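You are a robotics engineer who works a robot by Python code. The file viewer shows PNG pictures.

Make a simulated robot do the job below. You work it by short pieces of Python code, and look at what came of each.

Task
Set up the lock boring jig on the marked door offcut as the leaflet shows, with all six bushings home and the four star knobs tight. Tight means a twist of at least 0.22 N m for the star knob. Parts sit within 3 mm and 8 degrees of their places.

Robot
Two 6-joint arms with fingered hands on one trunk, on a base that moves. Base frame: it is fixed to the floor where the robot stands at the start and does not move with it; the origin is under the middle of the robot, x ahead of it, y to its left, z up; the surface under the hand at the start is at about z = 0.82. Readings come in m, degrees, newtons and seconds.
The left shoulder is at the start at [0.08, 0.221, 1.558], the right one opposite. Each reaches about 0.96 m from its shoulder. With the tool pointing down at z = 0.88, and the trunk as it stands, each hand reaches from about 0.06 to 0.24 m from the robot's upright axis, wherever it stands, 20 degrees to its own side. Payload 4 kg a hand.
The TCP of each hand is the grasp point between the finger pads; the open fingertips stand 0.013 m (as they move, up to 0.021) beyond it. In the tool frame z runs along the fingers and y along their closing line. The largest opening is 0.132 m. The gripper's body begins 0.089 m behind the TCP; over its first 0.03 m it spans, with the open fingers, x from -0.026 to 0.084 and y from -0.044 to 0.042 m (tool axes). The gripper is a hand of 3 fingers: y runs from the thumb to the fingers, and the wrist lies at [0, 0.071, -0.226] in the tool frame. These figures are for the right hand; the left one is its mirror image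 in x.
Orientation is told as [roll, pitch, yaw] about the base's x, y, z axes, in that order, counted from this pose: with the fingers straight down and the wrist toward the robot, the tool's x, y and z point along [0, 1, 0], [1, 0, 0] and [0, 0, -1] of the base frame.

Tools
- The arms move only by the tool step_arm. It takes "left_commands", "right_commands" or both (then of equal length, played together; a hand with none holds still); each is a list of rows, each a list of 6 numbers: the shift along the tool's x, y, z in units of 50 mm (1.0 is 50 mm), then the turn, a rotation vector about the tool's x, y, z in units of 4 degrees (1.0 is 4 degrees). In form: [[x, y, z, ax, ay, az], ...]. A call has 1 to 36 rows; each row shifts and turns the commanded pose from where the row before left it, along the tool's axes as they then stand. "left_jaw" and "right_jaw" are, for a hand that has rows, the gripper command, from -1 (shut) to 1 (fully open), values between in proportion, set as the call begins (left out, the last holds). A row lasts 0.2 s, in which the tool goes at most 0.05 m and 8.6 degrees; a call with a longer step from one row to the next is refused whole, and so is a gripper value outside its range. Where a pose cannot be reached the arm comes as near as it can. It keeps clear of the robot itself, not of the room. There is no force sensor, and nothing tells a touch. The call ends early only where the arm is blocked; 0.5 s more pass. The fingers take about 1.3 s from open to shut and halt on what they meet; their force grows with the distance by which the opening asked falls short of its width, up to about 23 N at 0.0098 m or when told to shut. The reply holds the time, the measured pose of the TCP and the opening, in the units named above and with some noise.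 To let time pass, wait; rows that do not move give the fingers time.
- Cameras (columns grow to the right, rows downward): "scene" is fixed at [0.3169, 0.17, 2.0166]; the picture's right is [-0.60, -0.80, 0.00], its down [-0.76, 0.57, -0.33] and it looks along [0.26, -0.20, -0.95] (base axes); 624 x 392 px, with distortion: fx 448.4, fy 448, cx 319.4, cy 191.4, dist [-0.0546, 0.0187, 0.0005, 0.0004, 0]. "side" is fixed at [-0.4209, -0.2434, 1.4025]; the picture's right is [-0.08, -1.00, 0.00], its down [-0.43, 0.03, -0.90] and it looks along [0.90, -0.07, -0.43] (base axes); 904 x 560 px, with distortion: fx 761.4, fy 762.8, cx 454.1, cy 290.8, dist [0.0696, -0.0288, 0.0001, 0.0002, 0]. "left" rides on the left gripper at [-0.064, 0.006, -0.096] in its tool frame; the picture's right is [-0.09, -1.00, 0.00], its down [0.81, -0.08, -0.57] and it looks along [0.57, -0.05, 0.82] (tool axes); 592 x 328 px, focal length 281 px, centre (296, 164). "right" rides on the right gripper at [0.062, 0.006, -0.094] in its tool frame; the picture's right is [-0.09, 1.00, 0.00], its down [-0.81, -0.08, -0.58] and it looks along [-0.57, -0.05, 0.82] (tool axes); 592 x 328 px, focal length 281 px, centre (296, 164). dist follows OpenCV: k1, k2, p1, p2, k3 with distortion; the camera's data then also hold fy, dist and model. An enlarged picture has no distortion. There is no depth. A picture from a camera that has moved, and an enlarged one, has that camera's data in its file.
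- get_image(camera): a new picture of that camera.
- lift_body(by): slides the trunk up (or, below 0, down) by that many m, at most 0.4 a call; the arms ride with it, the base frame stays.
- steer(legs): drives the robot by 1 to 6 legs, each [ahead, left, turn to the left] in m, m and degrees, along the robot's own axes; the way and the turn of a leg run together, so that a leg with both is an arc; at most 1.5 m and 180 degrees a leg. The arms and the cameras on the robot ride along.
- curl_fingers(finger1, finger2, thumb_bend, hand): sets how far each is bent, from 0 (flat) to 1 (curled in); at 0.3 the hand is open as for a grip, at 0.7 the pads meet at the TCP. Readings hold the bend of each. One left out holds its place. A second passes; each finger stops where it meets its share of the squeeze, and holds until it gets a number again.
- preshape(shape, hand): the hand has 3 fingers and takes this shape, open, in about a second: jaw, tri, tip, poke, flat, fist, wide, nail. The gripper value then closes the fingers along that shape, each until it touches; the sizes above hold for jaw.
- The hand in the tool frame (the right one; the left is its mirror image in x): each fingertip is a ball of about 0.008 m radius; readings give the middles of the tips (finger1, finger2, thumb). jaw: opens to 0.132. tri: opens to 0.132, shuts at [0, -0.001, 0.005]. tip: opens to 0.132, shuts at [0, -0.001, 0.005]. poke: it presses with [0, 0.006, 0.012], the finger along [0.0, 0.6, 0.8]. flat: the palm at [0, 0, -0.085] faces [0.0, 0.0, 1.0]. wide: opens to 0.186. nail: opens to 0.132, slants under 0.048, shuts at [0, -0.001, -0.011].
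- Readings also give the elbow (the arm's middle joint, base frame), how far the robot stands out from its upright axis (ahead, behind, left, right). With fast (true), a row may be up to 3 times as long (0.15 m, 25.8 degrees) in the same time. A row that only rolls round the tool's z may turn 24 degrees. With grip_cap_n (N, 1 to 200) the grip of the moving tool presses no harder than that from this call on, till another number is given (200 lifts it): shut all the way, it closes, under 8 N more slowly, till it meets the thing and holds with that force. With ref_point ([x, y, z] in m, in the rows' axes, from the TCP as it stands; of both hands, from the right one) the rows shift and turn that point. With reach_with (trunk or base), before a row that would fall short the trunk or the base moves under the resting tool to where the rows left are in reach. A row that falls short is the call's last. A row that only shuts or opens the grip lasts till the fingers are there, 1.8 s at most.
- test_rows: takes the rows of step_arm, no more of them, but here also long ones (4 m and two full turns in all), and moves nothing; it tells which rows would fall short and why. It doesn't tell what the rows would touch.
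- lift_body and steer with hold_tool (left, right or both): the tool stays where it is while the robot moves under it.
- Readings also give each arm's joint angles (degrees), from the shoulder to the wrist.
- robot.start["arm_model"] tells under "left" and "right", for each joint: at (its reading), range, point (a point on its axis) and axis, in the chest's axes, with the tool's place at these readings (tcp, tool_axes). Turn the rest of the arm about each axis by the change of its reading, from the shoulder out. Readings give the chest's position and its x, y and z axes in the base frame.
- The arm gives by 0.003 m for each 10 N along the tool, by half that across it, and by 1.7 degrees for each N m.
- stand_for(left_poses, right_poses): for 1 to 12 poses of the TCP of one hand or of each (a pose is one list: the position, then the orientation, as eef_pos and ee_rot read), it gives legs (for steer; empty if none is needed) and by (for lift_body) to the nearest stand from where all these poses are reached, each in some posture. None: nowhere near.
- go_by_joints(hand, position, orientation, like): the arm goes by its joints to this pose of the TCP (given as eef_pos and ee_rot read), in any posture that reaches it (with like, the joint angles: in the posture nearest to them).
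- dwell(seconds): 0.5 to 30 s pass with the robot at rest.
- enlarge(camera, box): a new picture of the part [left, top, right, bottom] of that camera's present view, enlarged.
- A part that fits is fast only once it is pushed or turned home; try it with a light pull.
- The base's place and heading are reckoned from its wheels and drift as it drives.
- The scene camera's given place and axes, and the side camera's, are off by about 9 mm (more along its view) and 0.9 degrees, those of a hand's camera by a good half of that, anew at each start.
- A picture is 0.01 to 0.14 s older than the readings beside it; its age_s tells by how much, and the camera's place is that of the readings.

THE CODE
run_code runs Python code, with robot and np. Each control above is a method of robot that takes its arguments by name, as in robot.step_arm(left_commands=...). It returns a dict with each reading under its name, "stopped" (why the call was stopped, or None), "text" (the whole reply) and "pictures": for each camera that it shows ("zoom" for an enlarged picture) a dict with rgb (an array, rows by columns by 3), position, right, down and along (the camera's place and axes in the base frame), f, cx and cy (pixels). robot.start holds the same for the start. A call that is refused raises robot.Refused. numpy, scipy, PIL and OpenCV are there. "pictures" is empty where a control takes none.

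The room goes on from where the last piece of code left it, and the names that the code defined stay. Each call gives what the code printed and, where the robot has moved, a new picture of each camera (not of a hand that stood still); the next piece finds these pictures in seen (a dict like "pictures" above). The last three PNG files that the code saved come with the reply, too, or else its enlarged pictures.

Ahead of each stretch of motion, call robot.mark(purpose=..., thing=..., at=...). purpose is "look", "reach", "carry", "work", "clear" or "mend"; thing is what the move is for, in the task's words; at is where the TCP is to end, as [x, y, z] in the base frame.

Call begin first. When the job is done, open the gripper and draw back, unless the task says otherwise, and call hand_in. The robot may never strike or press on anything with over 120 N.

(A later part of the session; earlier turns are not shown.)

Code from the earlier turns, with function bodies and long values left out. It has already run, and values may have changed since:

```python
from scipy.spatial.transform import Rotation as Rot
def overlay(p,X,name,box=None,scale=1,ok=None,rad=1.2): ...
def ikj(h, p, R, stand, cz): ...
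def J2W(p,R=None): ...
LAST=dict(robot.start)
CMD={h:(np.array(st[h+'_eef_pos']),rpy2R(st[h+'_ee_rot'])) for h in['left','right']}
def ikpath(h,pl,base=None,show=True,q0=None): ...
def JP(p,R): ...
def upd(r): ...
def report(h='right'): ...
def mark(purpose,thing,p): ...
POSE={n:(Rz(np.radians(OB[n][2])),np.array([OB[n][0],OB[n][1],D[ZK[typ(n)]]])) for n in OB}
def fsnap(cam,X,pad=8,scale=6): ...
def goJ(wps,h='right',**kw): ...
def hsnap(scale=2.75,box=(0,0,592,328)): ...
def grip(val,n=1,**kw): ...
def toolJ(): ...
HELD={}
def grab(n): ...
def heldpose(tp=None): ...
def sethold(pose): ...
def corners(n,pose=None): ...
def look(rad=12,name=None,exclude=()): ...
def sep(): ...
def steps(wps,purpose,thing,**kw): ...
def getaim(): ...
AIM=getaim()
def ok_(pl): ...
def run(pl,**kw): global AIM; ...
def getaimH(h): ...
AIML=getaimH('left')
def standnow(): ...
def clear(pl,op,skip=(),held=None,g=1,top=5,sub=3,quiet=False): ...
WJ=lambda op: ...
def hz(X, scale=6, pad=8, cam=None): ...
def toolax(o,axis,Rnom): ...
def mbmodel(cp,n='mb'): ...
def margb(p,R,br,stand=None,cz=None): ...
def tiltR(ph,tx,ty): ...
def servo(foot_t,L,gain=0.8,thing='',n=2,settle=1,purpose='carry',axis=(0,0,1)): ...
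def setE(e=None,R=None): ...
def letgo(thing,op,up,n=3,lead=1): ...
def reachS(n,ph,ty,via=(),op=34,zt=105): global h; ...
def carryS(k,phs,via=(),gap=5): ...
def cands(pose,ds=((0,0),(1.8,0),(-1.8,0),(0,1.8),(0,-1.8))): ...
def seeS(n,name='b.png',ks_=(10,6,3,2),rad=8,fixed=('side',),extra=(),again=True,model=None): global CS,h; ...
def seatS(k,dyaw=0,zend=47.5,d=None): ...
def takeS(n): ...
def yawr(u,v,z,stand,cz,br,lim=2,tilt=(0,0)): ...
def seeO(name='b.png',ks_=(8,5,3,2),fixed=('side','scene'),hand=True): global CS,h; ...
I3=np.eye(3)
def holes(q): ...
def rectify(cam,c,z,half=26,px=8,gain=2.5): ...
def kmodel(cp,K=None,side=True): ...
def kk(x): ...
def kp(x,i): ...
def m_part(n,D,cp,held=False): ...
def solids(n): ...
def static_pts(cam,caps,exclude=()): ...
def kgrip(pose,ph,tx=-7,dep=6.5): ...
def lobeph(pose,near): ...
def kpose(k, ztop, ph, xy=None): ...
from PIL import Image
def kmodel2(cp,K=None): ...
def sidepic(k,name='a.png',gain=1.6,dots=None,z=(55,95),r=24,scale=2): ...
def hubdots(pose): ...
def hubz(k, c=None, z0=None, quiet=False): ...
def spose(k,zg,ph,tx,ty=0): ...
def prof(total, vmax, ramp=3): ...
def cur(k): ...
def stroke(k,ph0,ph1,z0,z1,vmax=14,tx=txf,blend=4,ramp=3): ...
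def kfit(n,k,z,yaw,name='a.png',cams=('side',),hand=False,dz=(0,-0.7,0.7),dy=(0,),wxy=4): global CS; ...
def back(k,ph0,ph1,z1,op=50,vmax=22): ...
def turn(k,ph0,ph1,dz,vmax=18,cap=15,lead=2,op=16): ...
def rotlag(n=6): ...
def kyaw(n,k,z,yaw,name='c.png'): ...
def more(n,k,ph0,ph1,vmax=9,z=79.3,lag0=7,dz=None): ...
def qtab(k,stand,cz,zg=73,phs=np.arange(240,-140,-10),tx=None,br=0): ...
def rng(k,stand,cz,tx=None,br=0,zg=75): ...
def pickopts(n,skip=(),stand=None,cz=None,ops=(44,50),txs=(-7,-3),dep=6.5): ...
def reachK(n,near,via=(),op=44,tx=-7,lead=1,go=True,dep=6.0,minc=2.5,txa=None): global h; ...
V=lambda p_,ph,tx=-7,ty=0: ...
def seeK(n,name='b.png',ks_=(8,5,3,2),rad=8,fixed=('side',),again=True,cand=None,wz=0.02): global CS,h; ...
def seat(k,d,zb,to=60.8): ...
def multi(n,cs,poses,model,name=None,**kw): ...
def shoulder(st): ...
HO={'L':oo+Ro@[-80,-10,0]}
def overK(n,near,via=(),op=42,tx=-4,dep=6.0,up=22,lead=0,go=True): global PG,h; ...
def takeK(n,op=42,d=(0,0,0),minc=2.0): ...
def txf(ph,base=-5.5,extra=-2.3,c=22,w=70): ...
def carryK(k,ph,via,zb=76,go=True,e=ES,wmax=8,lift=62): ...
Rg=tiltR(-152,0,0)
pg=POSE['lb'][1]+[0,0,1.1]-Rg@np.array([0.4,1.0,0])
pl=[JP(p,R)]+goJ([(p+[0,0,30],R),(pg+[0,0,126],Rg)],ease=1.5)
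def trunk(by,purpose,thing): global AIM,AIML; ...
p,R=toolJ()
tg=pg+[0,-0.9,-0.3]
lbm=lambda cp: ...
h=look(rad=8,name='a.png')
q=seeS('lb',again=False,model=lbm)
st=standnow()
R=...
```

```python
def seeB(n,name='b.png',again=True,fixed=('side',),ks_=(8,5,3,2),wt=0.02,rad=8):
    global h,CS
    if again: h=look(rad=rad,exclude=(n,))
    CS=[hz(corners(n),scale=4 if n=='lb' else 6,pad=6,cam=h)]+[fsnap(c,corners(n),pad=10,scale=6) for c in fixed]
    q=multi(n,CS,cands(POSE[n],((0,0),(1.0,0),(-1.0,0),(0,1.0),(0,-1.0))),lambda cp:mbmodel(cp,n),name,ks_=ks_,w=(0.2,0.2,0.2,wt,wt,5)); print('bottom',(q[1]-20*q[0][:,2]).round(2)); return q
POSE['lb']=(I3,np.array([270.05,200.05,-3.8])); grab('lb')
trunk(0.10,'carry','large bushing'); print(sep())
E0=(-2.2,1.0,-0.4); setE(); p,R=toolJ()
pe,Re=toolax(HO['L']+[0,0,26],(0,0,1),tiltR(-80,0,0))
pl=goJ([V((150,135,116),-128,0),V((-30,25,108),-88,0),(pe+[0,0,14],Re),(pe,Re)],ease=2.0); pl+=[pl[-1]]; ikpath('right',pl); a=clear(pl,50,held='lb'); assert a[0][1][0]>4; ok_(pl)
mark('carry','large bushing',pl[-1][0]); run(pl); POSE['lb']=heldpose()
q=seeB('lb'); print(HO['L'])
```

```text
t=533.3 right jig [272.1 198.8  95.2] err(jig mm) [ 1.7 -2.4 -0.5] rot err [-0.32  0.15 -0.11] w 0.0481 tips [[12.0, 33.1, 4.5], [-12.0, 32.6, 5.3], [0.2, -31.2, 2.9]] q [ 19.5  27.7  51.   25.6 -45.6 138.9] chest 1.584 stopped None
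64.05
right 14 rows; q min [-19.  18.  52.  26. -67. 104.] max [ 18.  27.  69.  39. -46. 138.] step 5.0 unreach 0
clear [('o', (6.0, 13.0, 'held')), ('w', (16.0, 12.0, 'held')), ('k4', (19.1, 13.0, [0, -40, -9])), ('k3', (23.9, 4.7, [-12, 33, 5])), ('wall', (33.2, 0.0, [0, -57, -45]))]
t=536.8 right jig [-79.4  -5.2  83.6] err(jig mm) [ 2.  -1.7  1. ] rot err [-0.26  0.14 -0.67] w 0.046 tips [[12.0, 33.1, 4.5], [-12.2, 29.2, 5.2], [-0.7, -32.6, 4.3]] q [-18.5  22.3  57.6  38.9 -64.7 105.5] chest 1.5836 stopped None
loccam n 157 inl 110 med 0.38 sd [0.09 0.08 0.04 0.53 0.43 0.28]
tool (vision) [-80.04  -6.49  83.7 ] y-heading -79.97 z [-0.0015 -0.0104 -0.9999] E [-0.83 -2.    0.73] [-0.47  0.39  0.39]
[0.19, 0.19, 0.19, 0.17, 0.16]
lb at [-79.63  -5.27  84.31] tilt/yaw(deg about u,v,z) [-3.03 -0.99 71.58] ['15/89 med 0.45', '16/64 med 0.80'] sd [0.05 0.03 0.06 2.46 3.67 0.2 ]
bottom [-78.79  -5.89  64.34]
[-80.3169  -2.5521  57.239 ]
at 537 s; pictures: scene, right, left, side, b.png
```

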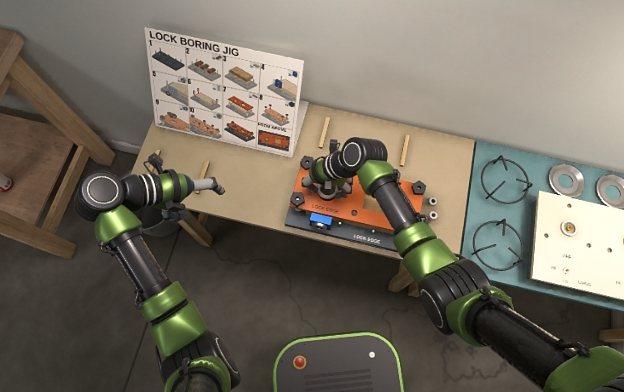

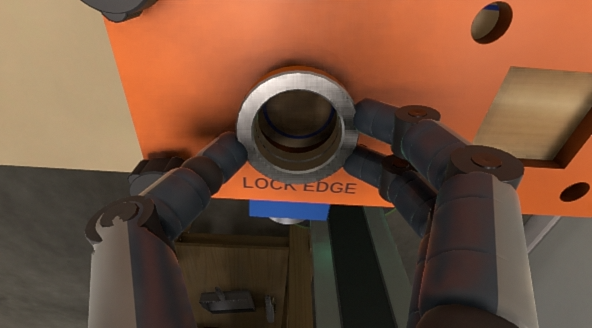

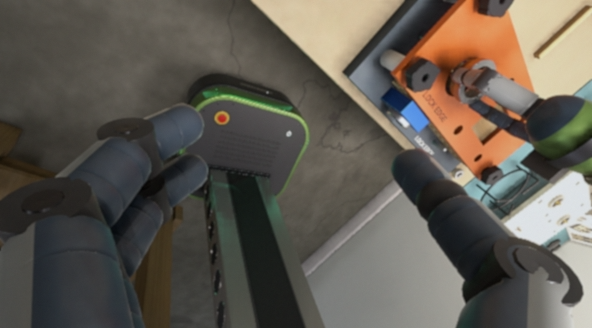

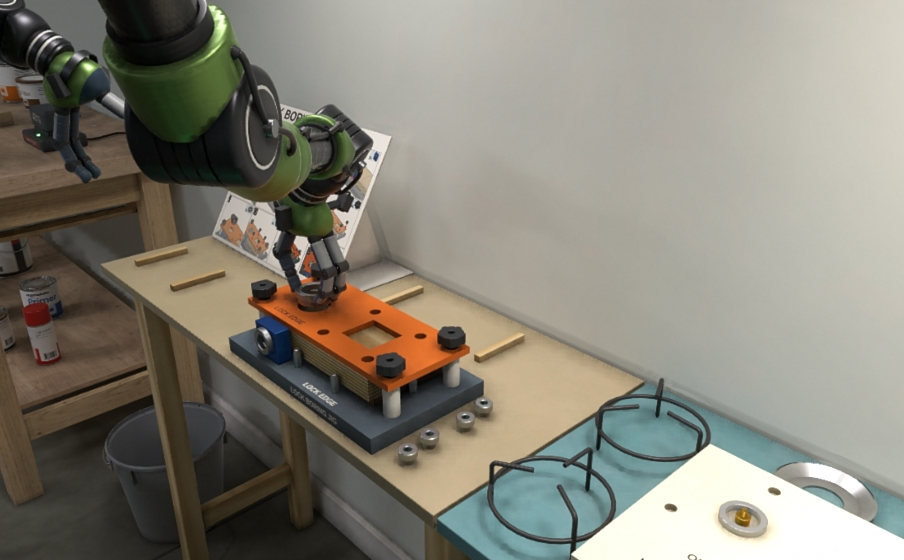

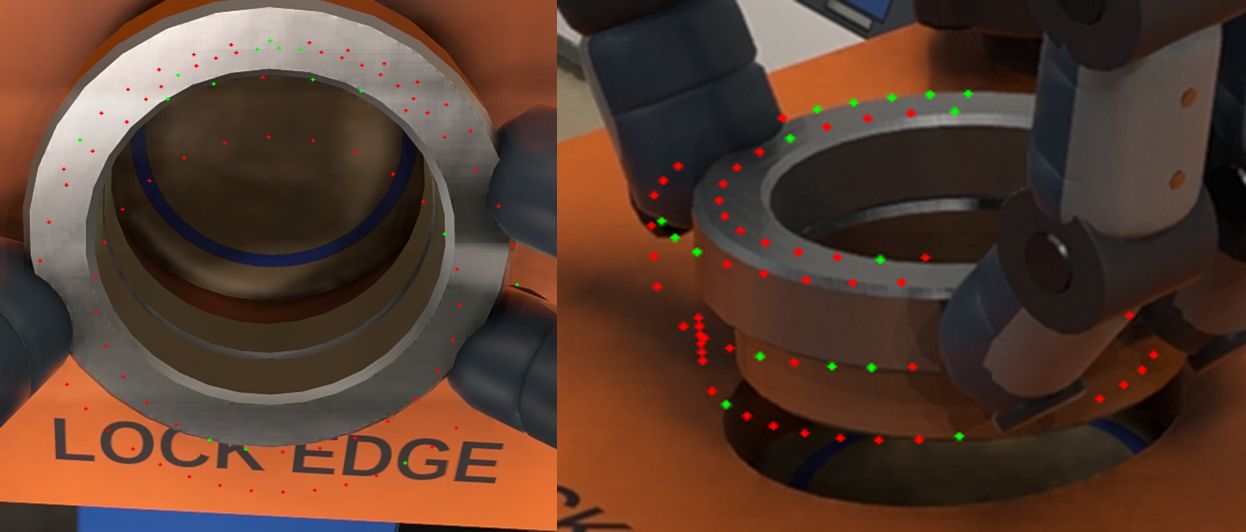

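```python
p,R=toolJ(); X=corners('lb'); Xb=X.mean(0)+(X-X.mean(0))*1.35
CS=[hz(Xb,scale=4,pad=6,cam=h),fsnap('side',Xb,pad=10,scale=6)]
G=[]
for dx in(3,5,7):
  for ty in(0,6,12,-6):
    for dz in(0,2):
        G.append((Rot.from_rotvec(np.radians(ty)*R[:,1]).as_matrix(),POSE['lb'][1]+R@np.array([dx,0,dz])))
q=multi('lb',CS,G,lbm,'b.png',ks_=(12,8,5,3,2),w=(0.1,0.1,0.1,0.005,0.005,5)); print('bottom',(q[1]-20*q[0][:,2]).round(2),'axis',q[0][:,2].round(3),'in tool',((q[1]-p)@R).round(1),(q[0][:,2]@R).round(3))
```

```text
[0.59, 0.59, 0.58, 0.58, 0.57, 0.39, 0.38, 0.38, 0.36, 0.35, 0.32, 0.31, 0.29, 0.28, 0.28, 0.27, 0.27, 0.26, 0.26, 0.24, 0.24, 0.24, 0.23, 0.22]
lb at [-80.84   0.61  81.85] tilt/yaw(deg about u,v,z) [-3.29 -0.11  0.  ] ['45/89 med 0.68', '44/62 med 0.47'] sd [0.02 0.02 0.04 1.87 1.97 0.2 ]
bottom [-80.8   -0.54  61.88] axis [-0.002  0.057  0.998] in tool [7.1 0.5 1.8] [ 0.047  0.005 -0.999]
at 537 s; pictures: b.png
```

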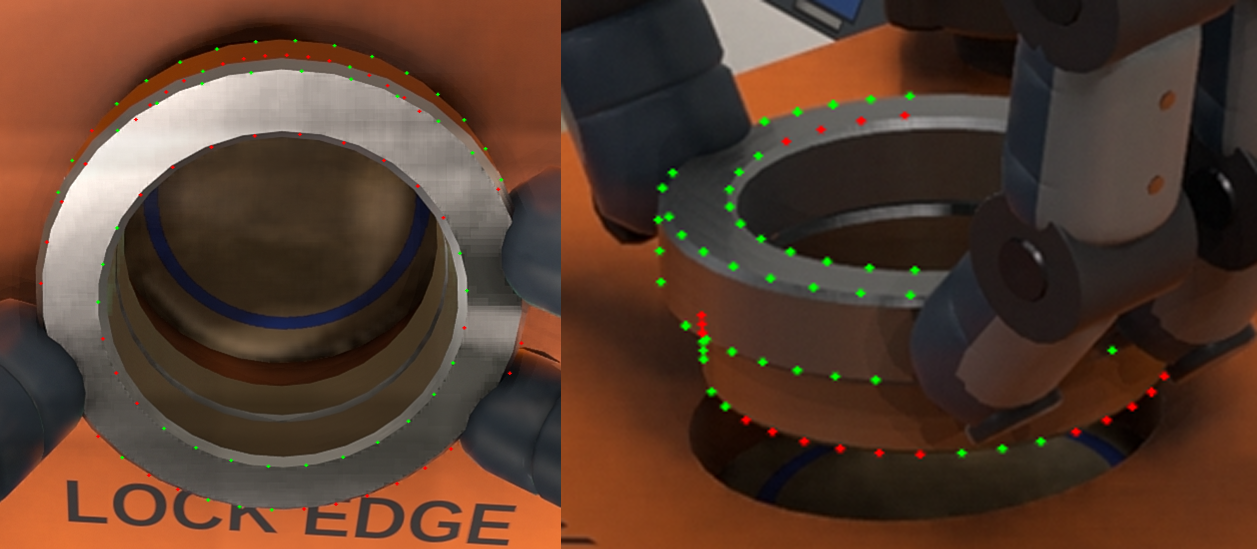

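```python
sethold(q); servo((*HO['L'][:2],58.9),20,0.85,'large bushing',n=3,settle=1)
def seeB(n,name='b.png',again=True,fixed=('side',),ks_=(8,5,3,2),wt=0.01,rad=8,d=1.2):
    global h,CS
    if again: h=look(rad=rad,exclude=(n,))
    X=corners(n); X=X.mean(0)+(X-X.mean(0))*1.1
    CS=[hz(X,scale=4 if n=='lb' else 6,pad=6,cam=h)]+[fsnap(c,X,pad=10,scale=6) for c in fixed]
    q=multi(n,CS,cands(POSE[n],((0,0),(d,0),(-d,0),(0,d),(0,-d))),lambda cp:mbmodel(cp,n),name,ks_=ks_,w=(0.2,0.2,0.2,wt,wt,5)); p,R=toolJ()
    print('bottom',(q[1]-20*q[0][:,2]).round(2),'axis',q[0][:,2].round(3),'in tool',((q[1]-p)@R).round(1)); return q
q=seeB('lb'); print(HO['L'])
```

```text
in hand [7.15 0.46 1.78] [114.4 136.5   3. ]
t=537.8 right jig [-78.8  -7.2  81.2] err(jig mm) [0.7 2.2 0.8] rot err [ 0.42 -0.56 -0.49] w 0.046 tips [[12.0, 33.1, 4.5], [-12.2, 29.2, 5.2], [-0.7, -32.6, 4.3]] q [-19.6  20.1  60.4  37.  -62.2 105.4] chest 1.5837 stopped None
loccam n 144 inl 103 med 0.42 sd [0.1  0.09 0.05 0.58 0.49 0.28]
tool (vision) [-79.6   -8.21  80.38] y-heading -80.04 z [-0.0001  0.0499 -0.9988] E [-0.85 -0.77  0.77] [-0.3   0.2   0.32]
[0.64, 0.64, 0.63, 0.63, 0.35]
lb at [-80.36  -1.02  78.92] tilt/yaw(deg about u,v,z) [ 0.02 -0.19 -0.07] ['50/89 med 0.71', '45/60 med 0.41'] sd [0.02 0.02 0.04 2.1  2.18 0.2 ]
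bottom [-80.3   -1.02  58.92] axis [-0.003 -0.     1.   ] in tool [7.1 0.5 1.8]
[-80.3169  -2.5521  57.239 ]
at 538 s; pictures: scene, right, side, b.png
```

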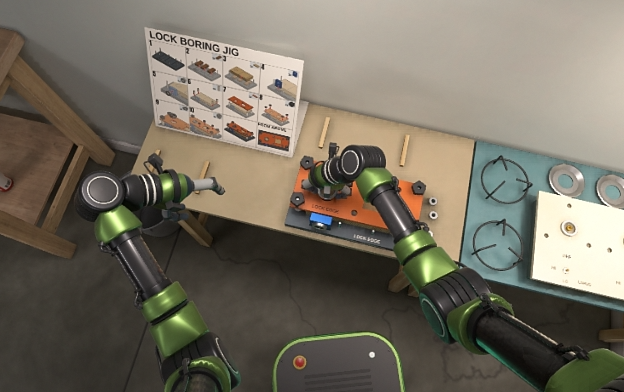

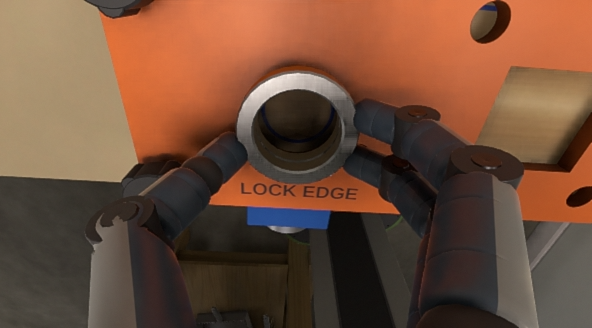

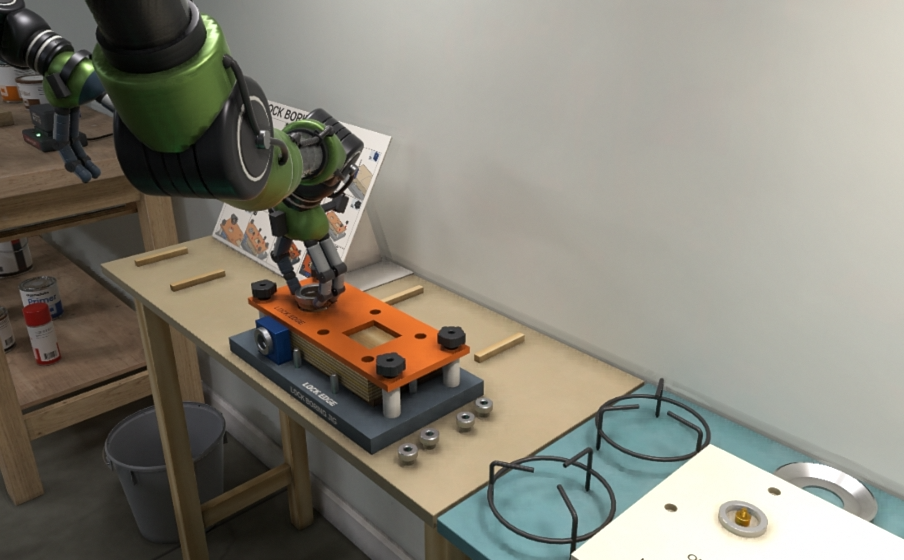

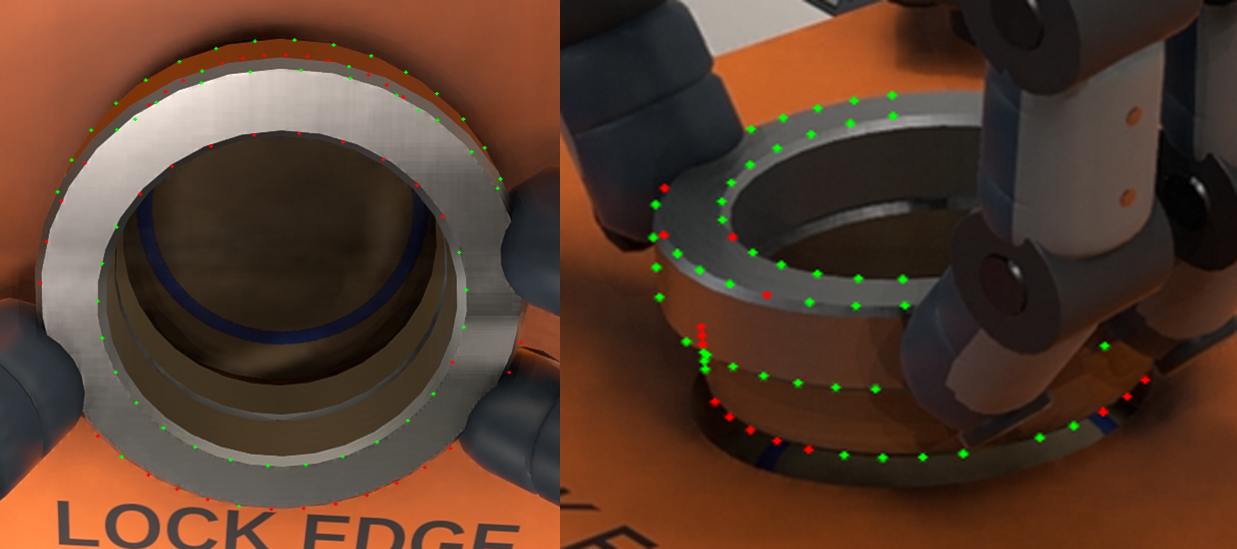

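```python
sethold(q); p,R=toolJ(); steps([(p+[0,-0.7,-0.4],R),(p+[0,-1.2,-1.0],R),(p+[0,-1.2,-1.2],R)],'carry','large bushing')
q=seeB('lb',d=0.8); print(HO['L'])
```

```text
in hand [7.13 0.48 1.82] [114.4 136.4   3.2]
t=538.5 right jig [-77.6  -8.2  78.7] err(jig mm) [ 2.   1.2 -0.5] rot err [ 0.43 -0.24 -0.52] w 0.046 tips [[12.0, 33.1, 4.5], [-12.2, 29.2, 5.2], [-0.7, -32.6, 4.3]] q [-19.7  20.   60.3  37.  -61.9 105.3] chest 1.5836 stopped None
loccam n 147 inl 101 med 0.47 sd [0.1  0.09 0.05 0.57 0.47 0.27]
tool (vision) [-79.55  -9.18  78.79] y-heading -80.02 z [ 0.0006  0.0507 -0.9987] E [-0.8  -0.54  0.38] [-0.25  0.16  0.34]
[0.61, 0.6, 0.6, 0.6, 0.6]
lb at [-80.34  -1.98  77.39] tilt/yaw(deg about u,v,z) [ 0.05 -0.24 -0.05] ['48/89 med 0.60', '42/60 med 0.42'] sd [0.02 0.02 0.04 2.26 2.19 0.2 ]
bottom [-80.25  -1.96  57.39] axis [-0.004 -0.001  1.   ] in tool [7.2 0.5 1.8]
[-80.3169  -2.5521  57.239 ]
at 539 s; pictures: scene, side, b.png
```

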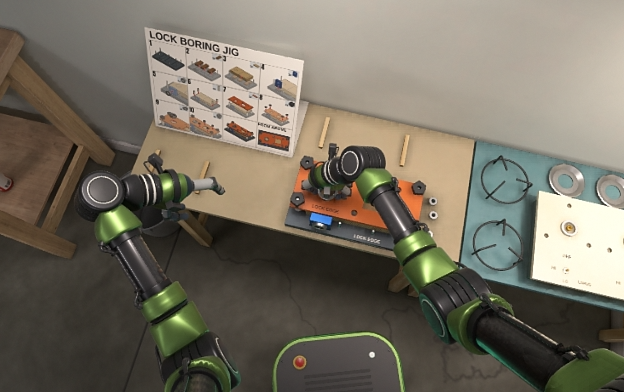

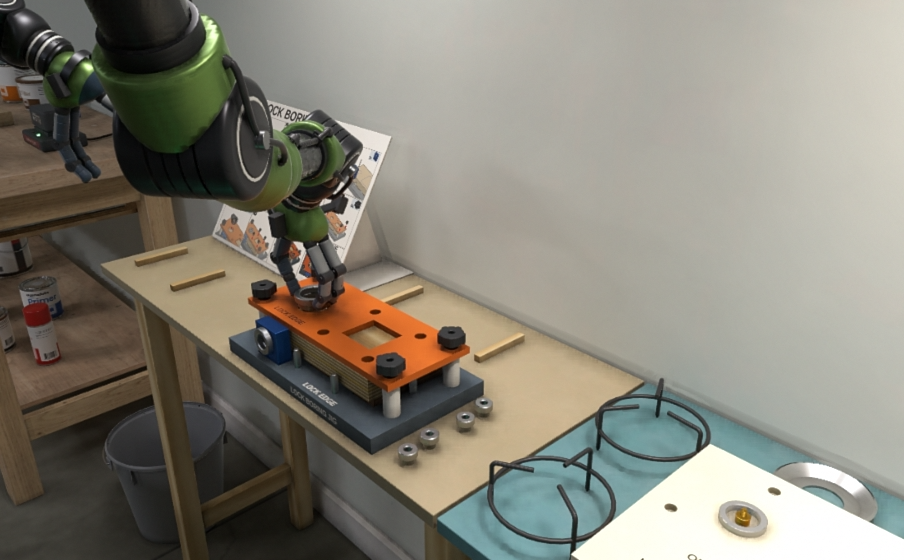

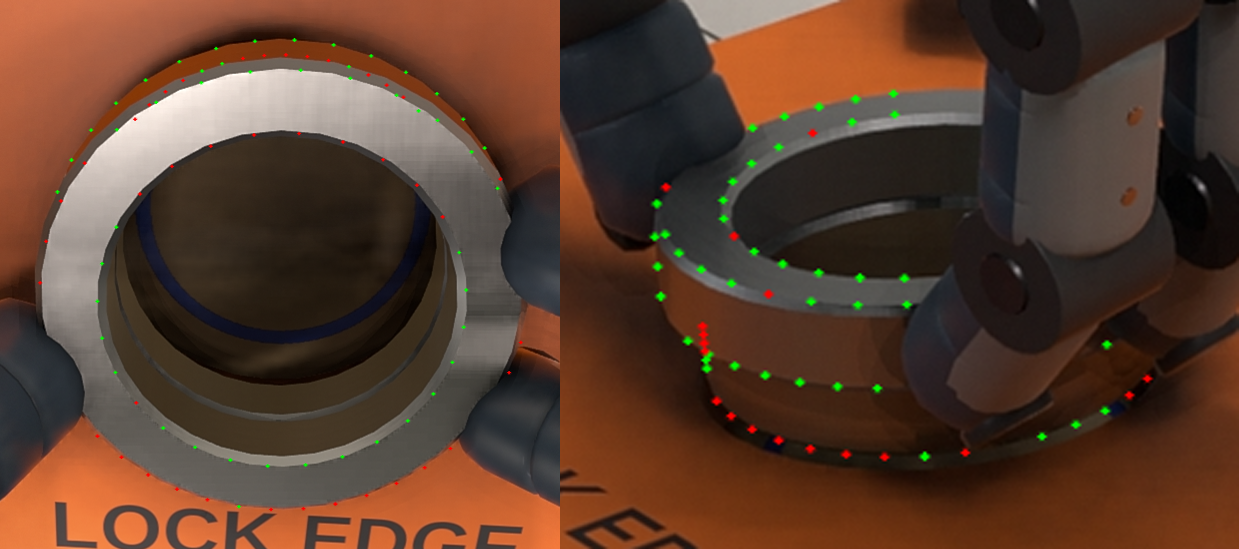

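```python
sethold(q); p,R=toolJ(); steps([(p+[0,-0.6,-0.4],R),(p+[0,-0.8,-1.6],R),(p+[0,-0.8,-3.5],R),(p+[0,-0.8,-5.8],R),(p+[0,-0.8,-5.8],R)],'carry','large bushing')
q=seeB('lb',d=0.8); print(HO['L'])
```

```text
in hand [7.15 0.46 1.76] [114.4 136.4   3.2]
t=540.1 right jig [-79.4  -9.1  74.8] err(jig mm) [0.1 0.9 1.8] rot err [ 0.36 -0.1  -0.54] w 0.0417 tips [[12.4, 29.9, 4.6], [-11.8, 26.2, 4.8], [0.6, -28.2, 2.8]] q [-19.8  20.4  58.7  37.5 -60.8 104.5] chest 1.5837 stopped None
loccam n 138 inl 93 med 0.41 sd [0.09 0.08 0.04 0.57 0.46 0.25]
tool (vision) [-80.01  -9.79  73.02] y-heading -80.03 z [-0.0011  0.0526 -0.9986] E [-1.25 -0.35  0.41] [-0.14  0.26  0.33]
[0.75, 0.25, 0.25, 0.21, 0.17]
lb at [-80.83  -2.32  68.4 ] tilt/yaw(deg about u,v,z) [ 0.39 -2.2  -0.06] ['45/67 med 0.51', '33/36 med 0.29'] sd [0.03 0.02 0.06 2.61 2.75 0.2 ]
bottom [-80.06  -2.18  48.41] axis [-0.038 -0.007  0.999] in tool [7.2 0.4 5. ]
[-80.3169  -2.5521  57.239 ]
at 540 s; pictures: scene, right, side, b.png
```

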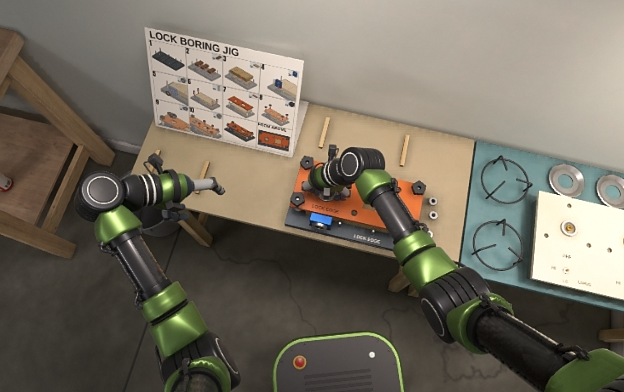

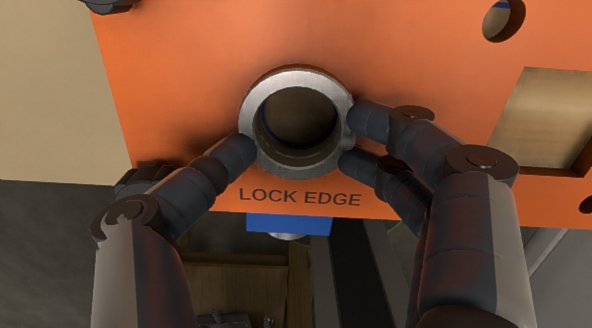

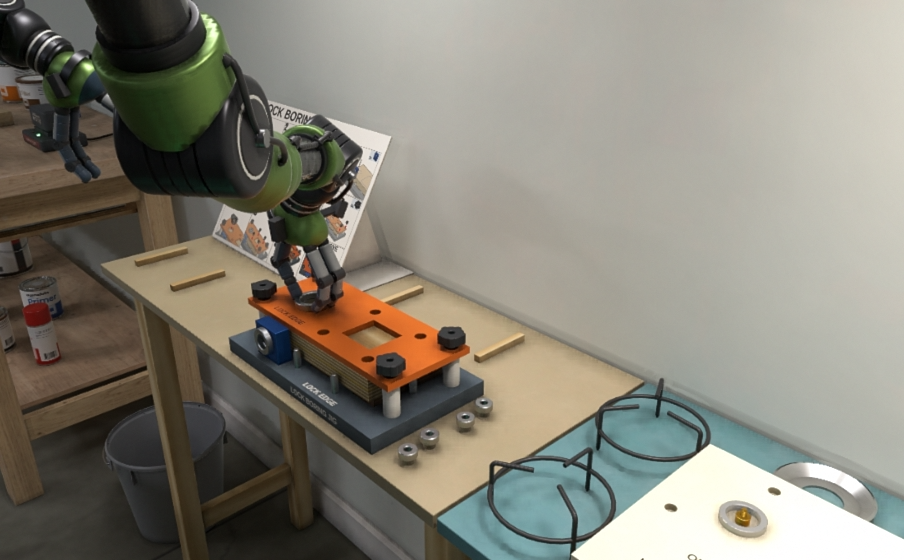

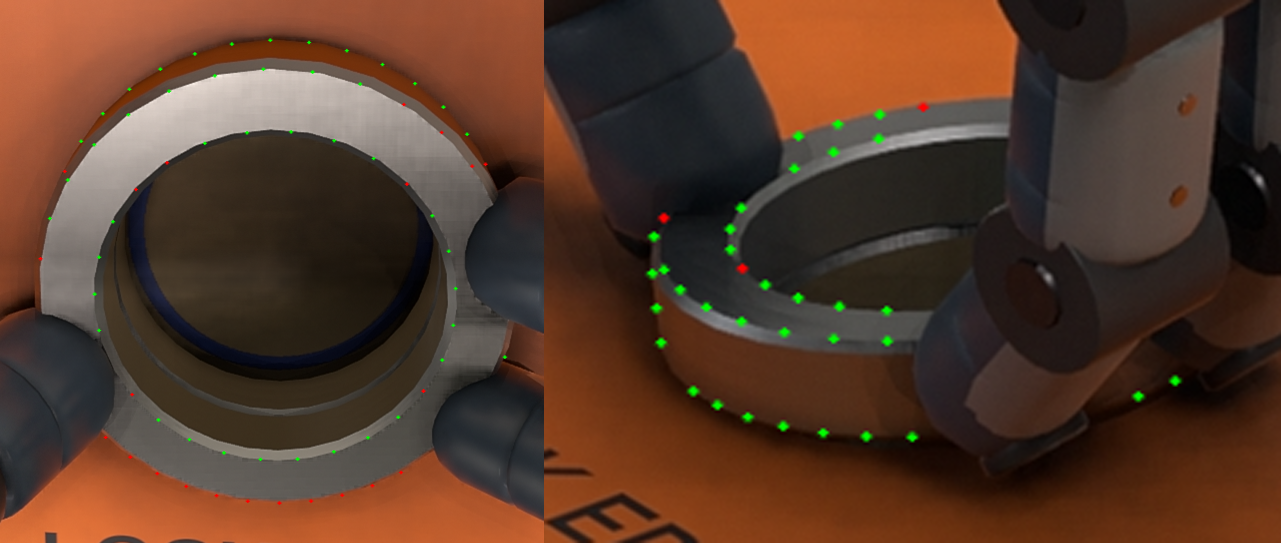

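```python
POSE['lb']=q; HELD.clear(); p,R=toolJ(); T=p+np.array(LAST['right_fingertips'])*1000@R.T; print(T.round(1))
X=np.array([[-80+a,-2+b,z] for a in(-48,48) for b in(-40,40) for z in(52,95)]); c=fsnap('side',X,pad=0,scale=6); c['rgb']=np.clip(c['rgb']*1.5,0,255).astype(np.uint8)
D_=[]
for t in T:
    v=t-c['position']; v/=np.linalg.norm(v); a=np.cross(v,[0,0,1]); a/=np.linalg.norm(a); b=np.cross(v,a); D_+=[t+8*(np.cos(x)*a+np.sin(x)*b) for x in np.arange(24)*np.pi/12]+[t]
overlay(c,np.array(D_),'a.png','auto',2.6,rad=1.6)
hh=hsnap(); Image.fromarray(np.clip(hh['rgb'][100:600,450:1250]*1.6,0,255).astype(np.uint8)).resize((1600,1000),Image.BICUBIC).save('b.png')
```

```text
[[ -52.7    7.8   69.3]
 [ -52.2  -16.6   67.8]
 [-107.9  -13.9   70. ]]
at 540 s; pictures: a.png, b.png
```

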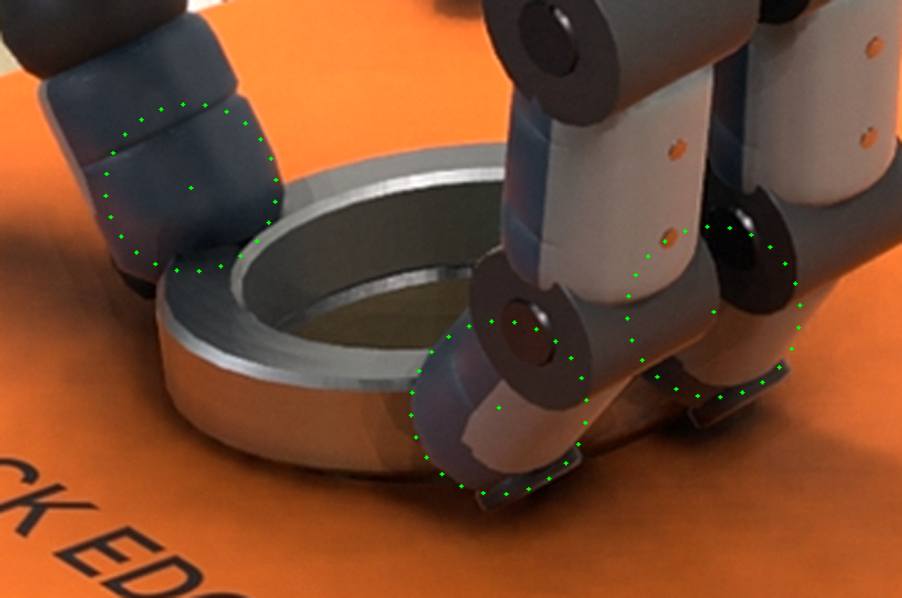

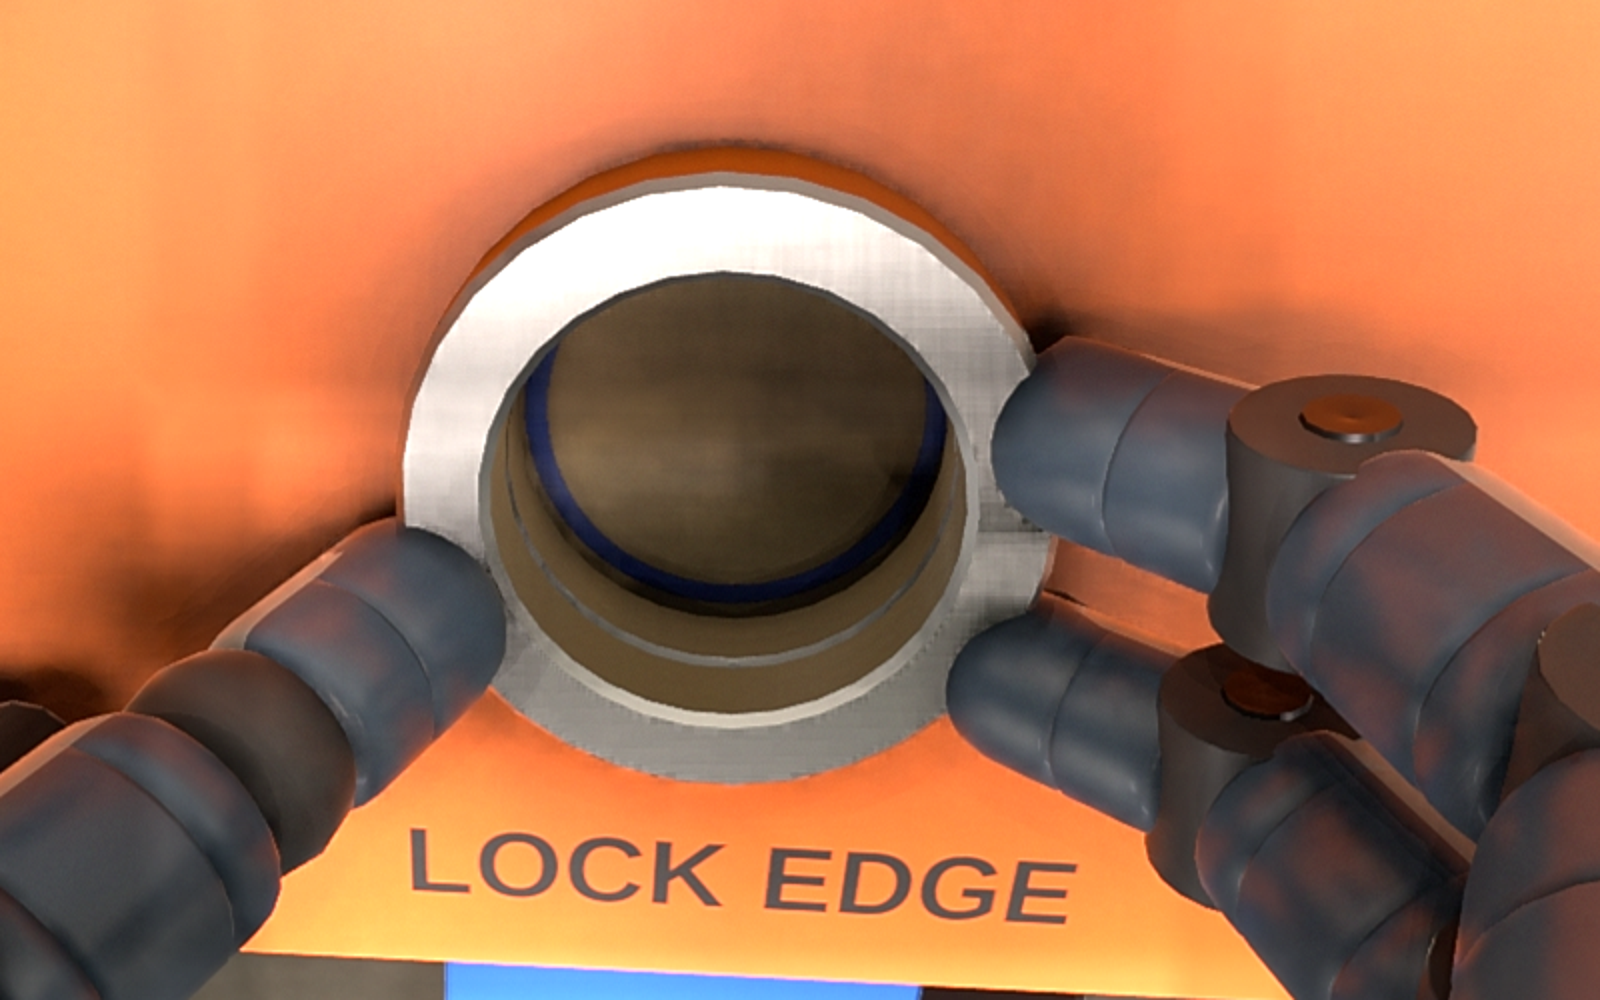

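```python
Rg=tiltR(-80,0,0); p,R=toolJ(); pc=np.r_[HO['L'][:2],0]-Rg@np.array([0.4,1.6,0]); at=lambda z:pc+[0,0,z]
steps([(p+[0,0,4],R),(p+[0,1,10],R),(at(87)+[0,-2,0],Rg),(at(87),Rg)],'reach','large bushing')
steps([(at(87),Rg),(at(86),Rg),(at(83),Rg),(at(80.5),Rg),(at(78),Rg),(at(76),Rg),(at(76),Rg),(at(76),Rg)],'work','large bushing',right_jaw=WJ(29),grip_cap_n=200)
POSE['lb']=(I3,HO['L']+[0,0,10.3]); q=seeB('lb',d=0.6); p,R=toolJ(); print(((p+np.array(LAST['right_fingertips'])*1000@R.T)-np.r_[HO['L'][:2],0]).round(1))
```

```text
t=541.5 right jig [-80.6  -3.4  87. ] err(jig mm) [ 1.2 -0.2 -0. ] rot err [ 0.2  -0.57 -0.46] w 0.041 tips [[11.2, 28.5, 4.9], [-13.0, 29.0, 4.9], [-0.7, -29.5, 4.3]] q [-18.7  22.7  57.6  38.4 -64.7 105.8] chest 1.5836 stopped None
t=543.7 right jig [-80.9  -0.9  81.6] err(jig mm) [1.  2.3 5.6] rot err [ 0.2  -0.57 -0.56] w 0.0305 tips [[11.7, 21.7, 5.2], [-11.8, 22.5, 5.6], [0.6, -23.7, 4.0]] q [-18.7  23.6  55.2  38.6 -63.5 105. ] chest 1.5844 stopped None
loccam n 162 inl 125 med 0.37 sd [0.09 0.07 0.04 0.5  0.42 0.28]
tool (vision) [-81.73  -3.21  81.3 ] y-heading -80.06 z [ 0.0068 -0.0004 -1.    ] E [-1.16 -0.33  5.71] [-0.17 -0.13  0.27]
[0.77, 0.77, 0.77, 0.77, 0.76]
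lb at [-80.53  -2.22  67.48] tilt/yaw(deg about u,v,z) [ 0.22 -0.14  0.  ] ['32/55 med 0.59', '54/58 med 0.39'] sd [0.03 0.02 0.05 2.22 1.95 0.2 ]
bottom [-80.48  -2.14  47.48] axis [-0.002 -0.004  1.   ] in tool [ 0.8  1.3 13.8]
[[ 18.   14.6  76.2]
 [ 22.8  -8.4  75.9]
 [-24.8  -4.2  77.1]]
at 544 s; pictures: scene, right, side, b.png
```

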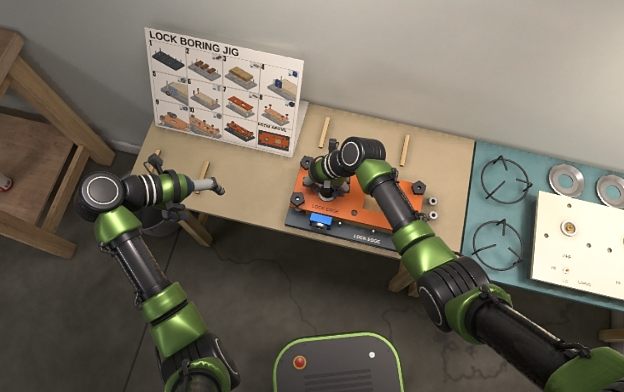

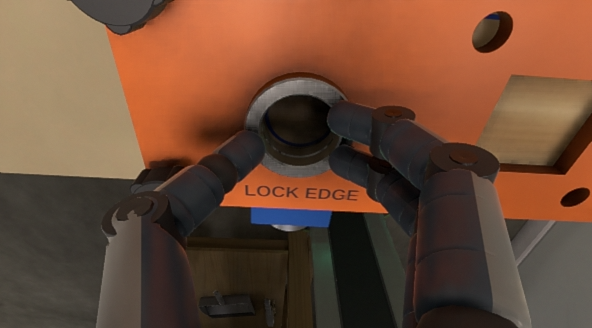

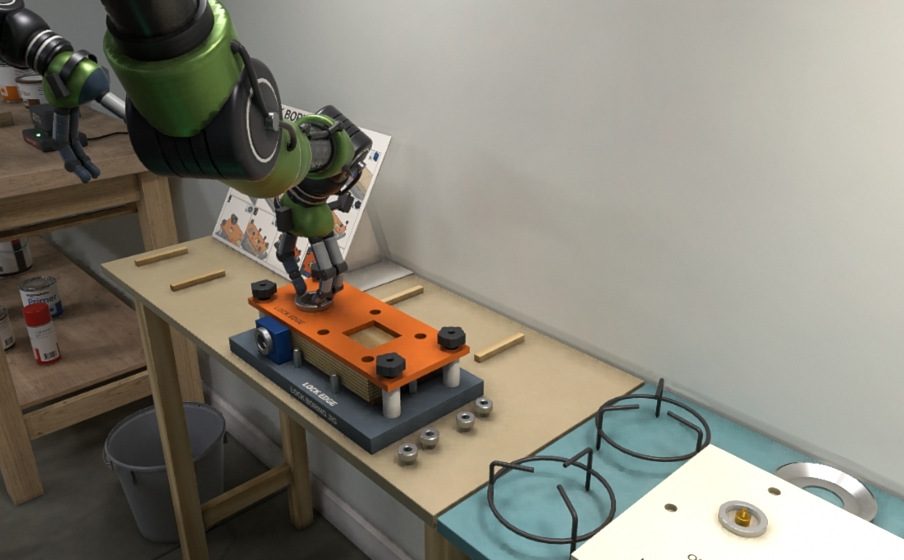

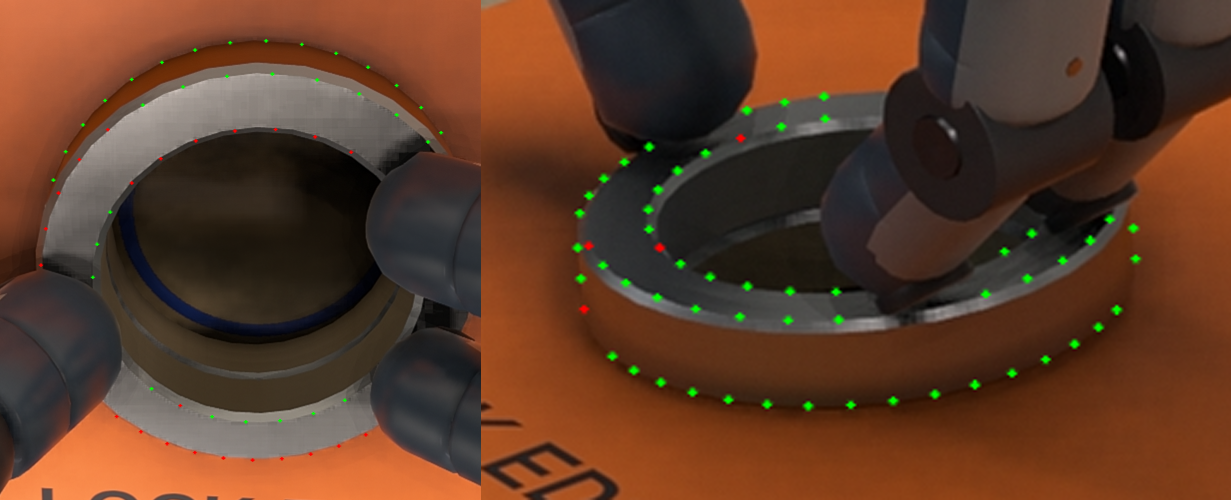

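```python
setE((-1.1,-0.4,0.4)); p,R=toolJ(); print(p)
steps([(at(80),Rg),(at(84),Rg)],'work','large bushing')
steps([(at(84.5),Rg),(at(83),Rg),(at(79),Rg),(at(75.5),Rg),(at(74.3),Rg),(at(74.3),Rg)],'work','large bushing',right_jaw=WJ(50))
grip(WJ(24),1,grip_cap_n=9); print(sep())
POSE['lb']=(I3,HO['L']+[0,0,10.2]); q0=seeB('lb',d=0.6); p,R=toolJ(); print(((p+np.array(LAST['right_fingertips'])*1000@R.T)-np.r_[HO['L'][:2],0]).round(1))
```

```text
[-81.6687  -3.2776  75.9883]
t=544.7 right jig [-79.7  -2.5  84. ] err(jig mm) [ 2.1  0.7 -0. ] rot err [ 0.08  0.12 -0.27] w 0.0282 tips [[12.1, 24.0, 5.0], [-11.6, 22.8, 5.9], [-0.2, -22.6, 4.2]] q [-18.4  22.8  56.7  39.3 -64.4 104.7] chest 1.5835 stopped None
t=546.7 right jig [-79.5  -2.4  73.9] err(jig mm) [ 2.3  0.8 -0.4] rot err [ 0.    0.   -0.36] w 0.0505 tips [[12.1, 32.8, 5.5], [-12.3, 32.3, 4.8], [-0.3, -33.8, 4.5]] q [-18.4  23.6  53.8  39.9 -62.8 103.2] chest 1.5836 stopped None
t=547.5 right jig [-79.4  -2.7  73.8] err(jig mm) [ 2.5  0.5 -0.5] rot err [ 0.    0.   -0.36] w 0.0473 tips [[12.3, 31.9, 4.4], [-13.0, 31.5, 5.1], [0.0, -31.8, 4.4]] q [-18.4  23.6  53.8  40.  -62.8 103.2] chest 1.5835 stopped None
63.5
loccam n 139 inl 107 med 0.37 sd [0.08 0.06 0.04 0.46 0.39 0.25]
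tool (vision) [-80.88  -3.69  73.39] y-heading -79.77 z [-0.0048 -0.0067 -1.    ] E [-0.15 -0.87 -0.51] [-0.26  0.2   0.59]
[0.66, 0.66, 0.63, 0.63, 0.61]
lb at [-80.54  -2.23  67.52] tilt/yaw(deg about u,v,z) [ 0.56 -0.22  0.  ] ['37/71 med 0.63', '38/45 med 0.52'] sd [0.03 0.03 0.06 2.55 3.54 0.2 ]
bottom [-80.47  -2.04  47.52] axis [-0.004 -0.01   1.   ] in tool [1.4 0.6 5.9]
[[ 28.6  16.6  68.7]
 [ 32.7  -8.4  68.2]
 [-31.9  -6.8  69.2]]
at 548 s; pictures: scene, right, side, b.png
```

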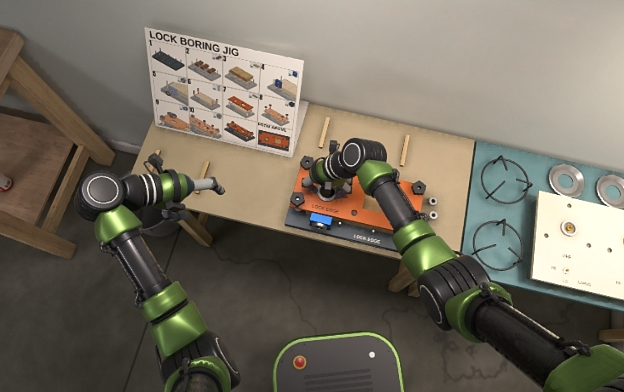

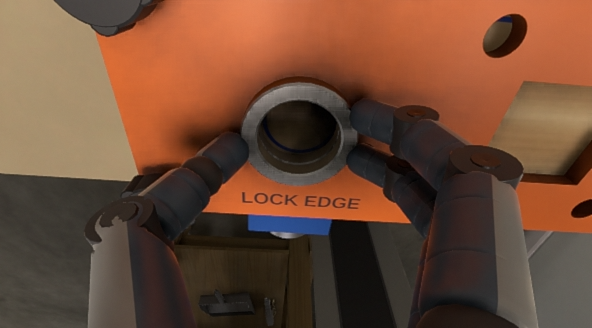

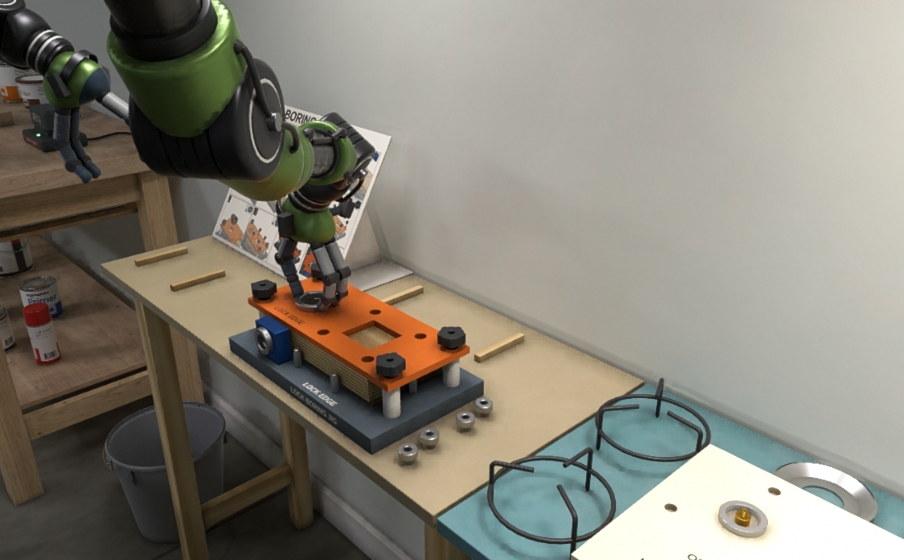

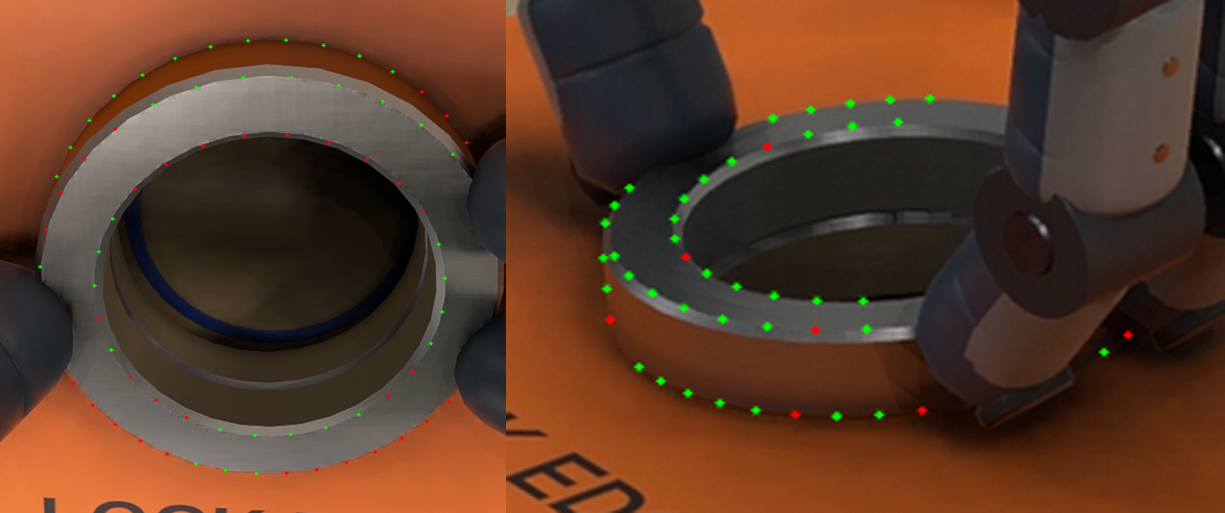

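```python
p,R=toolJ(); steps([(p+[0,0,1.2],R),(p+[0,0,2.5],R),(p+[0,0,3.5],R),(p+[0,0,3.5],R)],'work','large bushing'); print(sep())
h=look(rad=8,exclude=('lb',)); X=corners('lb'); X=X.mean(0)+(X-X.mean(0))*1.2; CS=[hz(X,scale=4,pad=6,cam=h),fsnap('side',X,pad=10,scale=6)]
q=multi('lb',CS,[(I3,q0[1]+[0,0,d]) for d in(0,1,2,3,4)],lbm,'b.png',ks_=(8,5,3,2),w=(0.2,0.2,0.2,0.01,0.01,5))
```

```text
t=549.0 right jig [-80.9  -2.   77.8] err(jig mm) [-0.1  1.7  0.9] rot err [ 0.48 -0.26 -0.6 ] w 0.0383 tips [[12.6, 28.0, 4.9], [-12.7, 28.4, 5.1], [0.5, -25.0, 3.5]] q [-18.4  23.4  55.   39.6 -63.5 103.9] chest 1.5845 stopped None
53.2
loccam n 153 inl 116 med 0.34 sd [0.08 0.06 0.04 0.44 0.39 0.24]
tool (vision) [-81.23  -2.96  79.  ] y-heading -79.78 z [-0.0051 -0.0043 -1.    ] E [-0.51 -0.13  1.6 ] [-0.13  0.21  0.58]
[0.68, 0.68, 0.66, 0.33, 0.28]
lb at [-80.53  -2.24  67.51] tilt/yaw(deg about u,v,z) [ 0.48 -0.15  0.  ] ['35/64 med 0.67', '43/50 med 0.40'] sd [0.03 0.03 0.04 2.31 2.09 0.2 ]
at 549 s; pictures: scene, right, side, b.png
```

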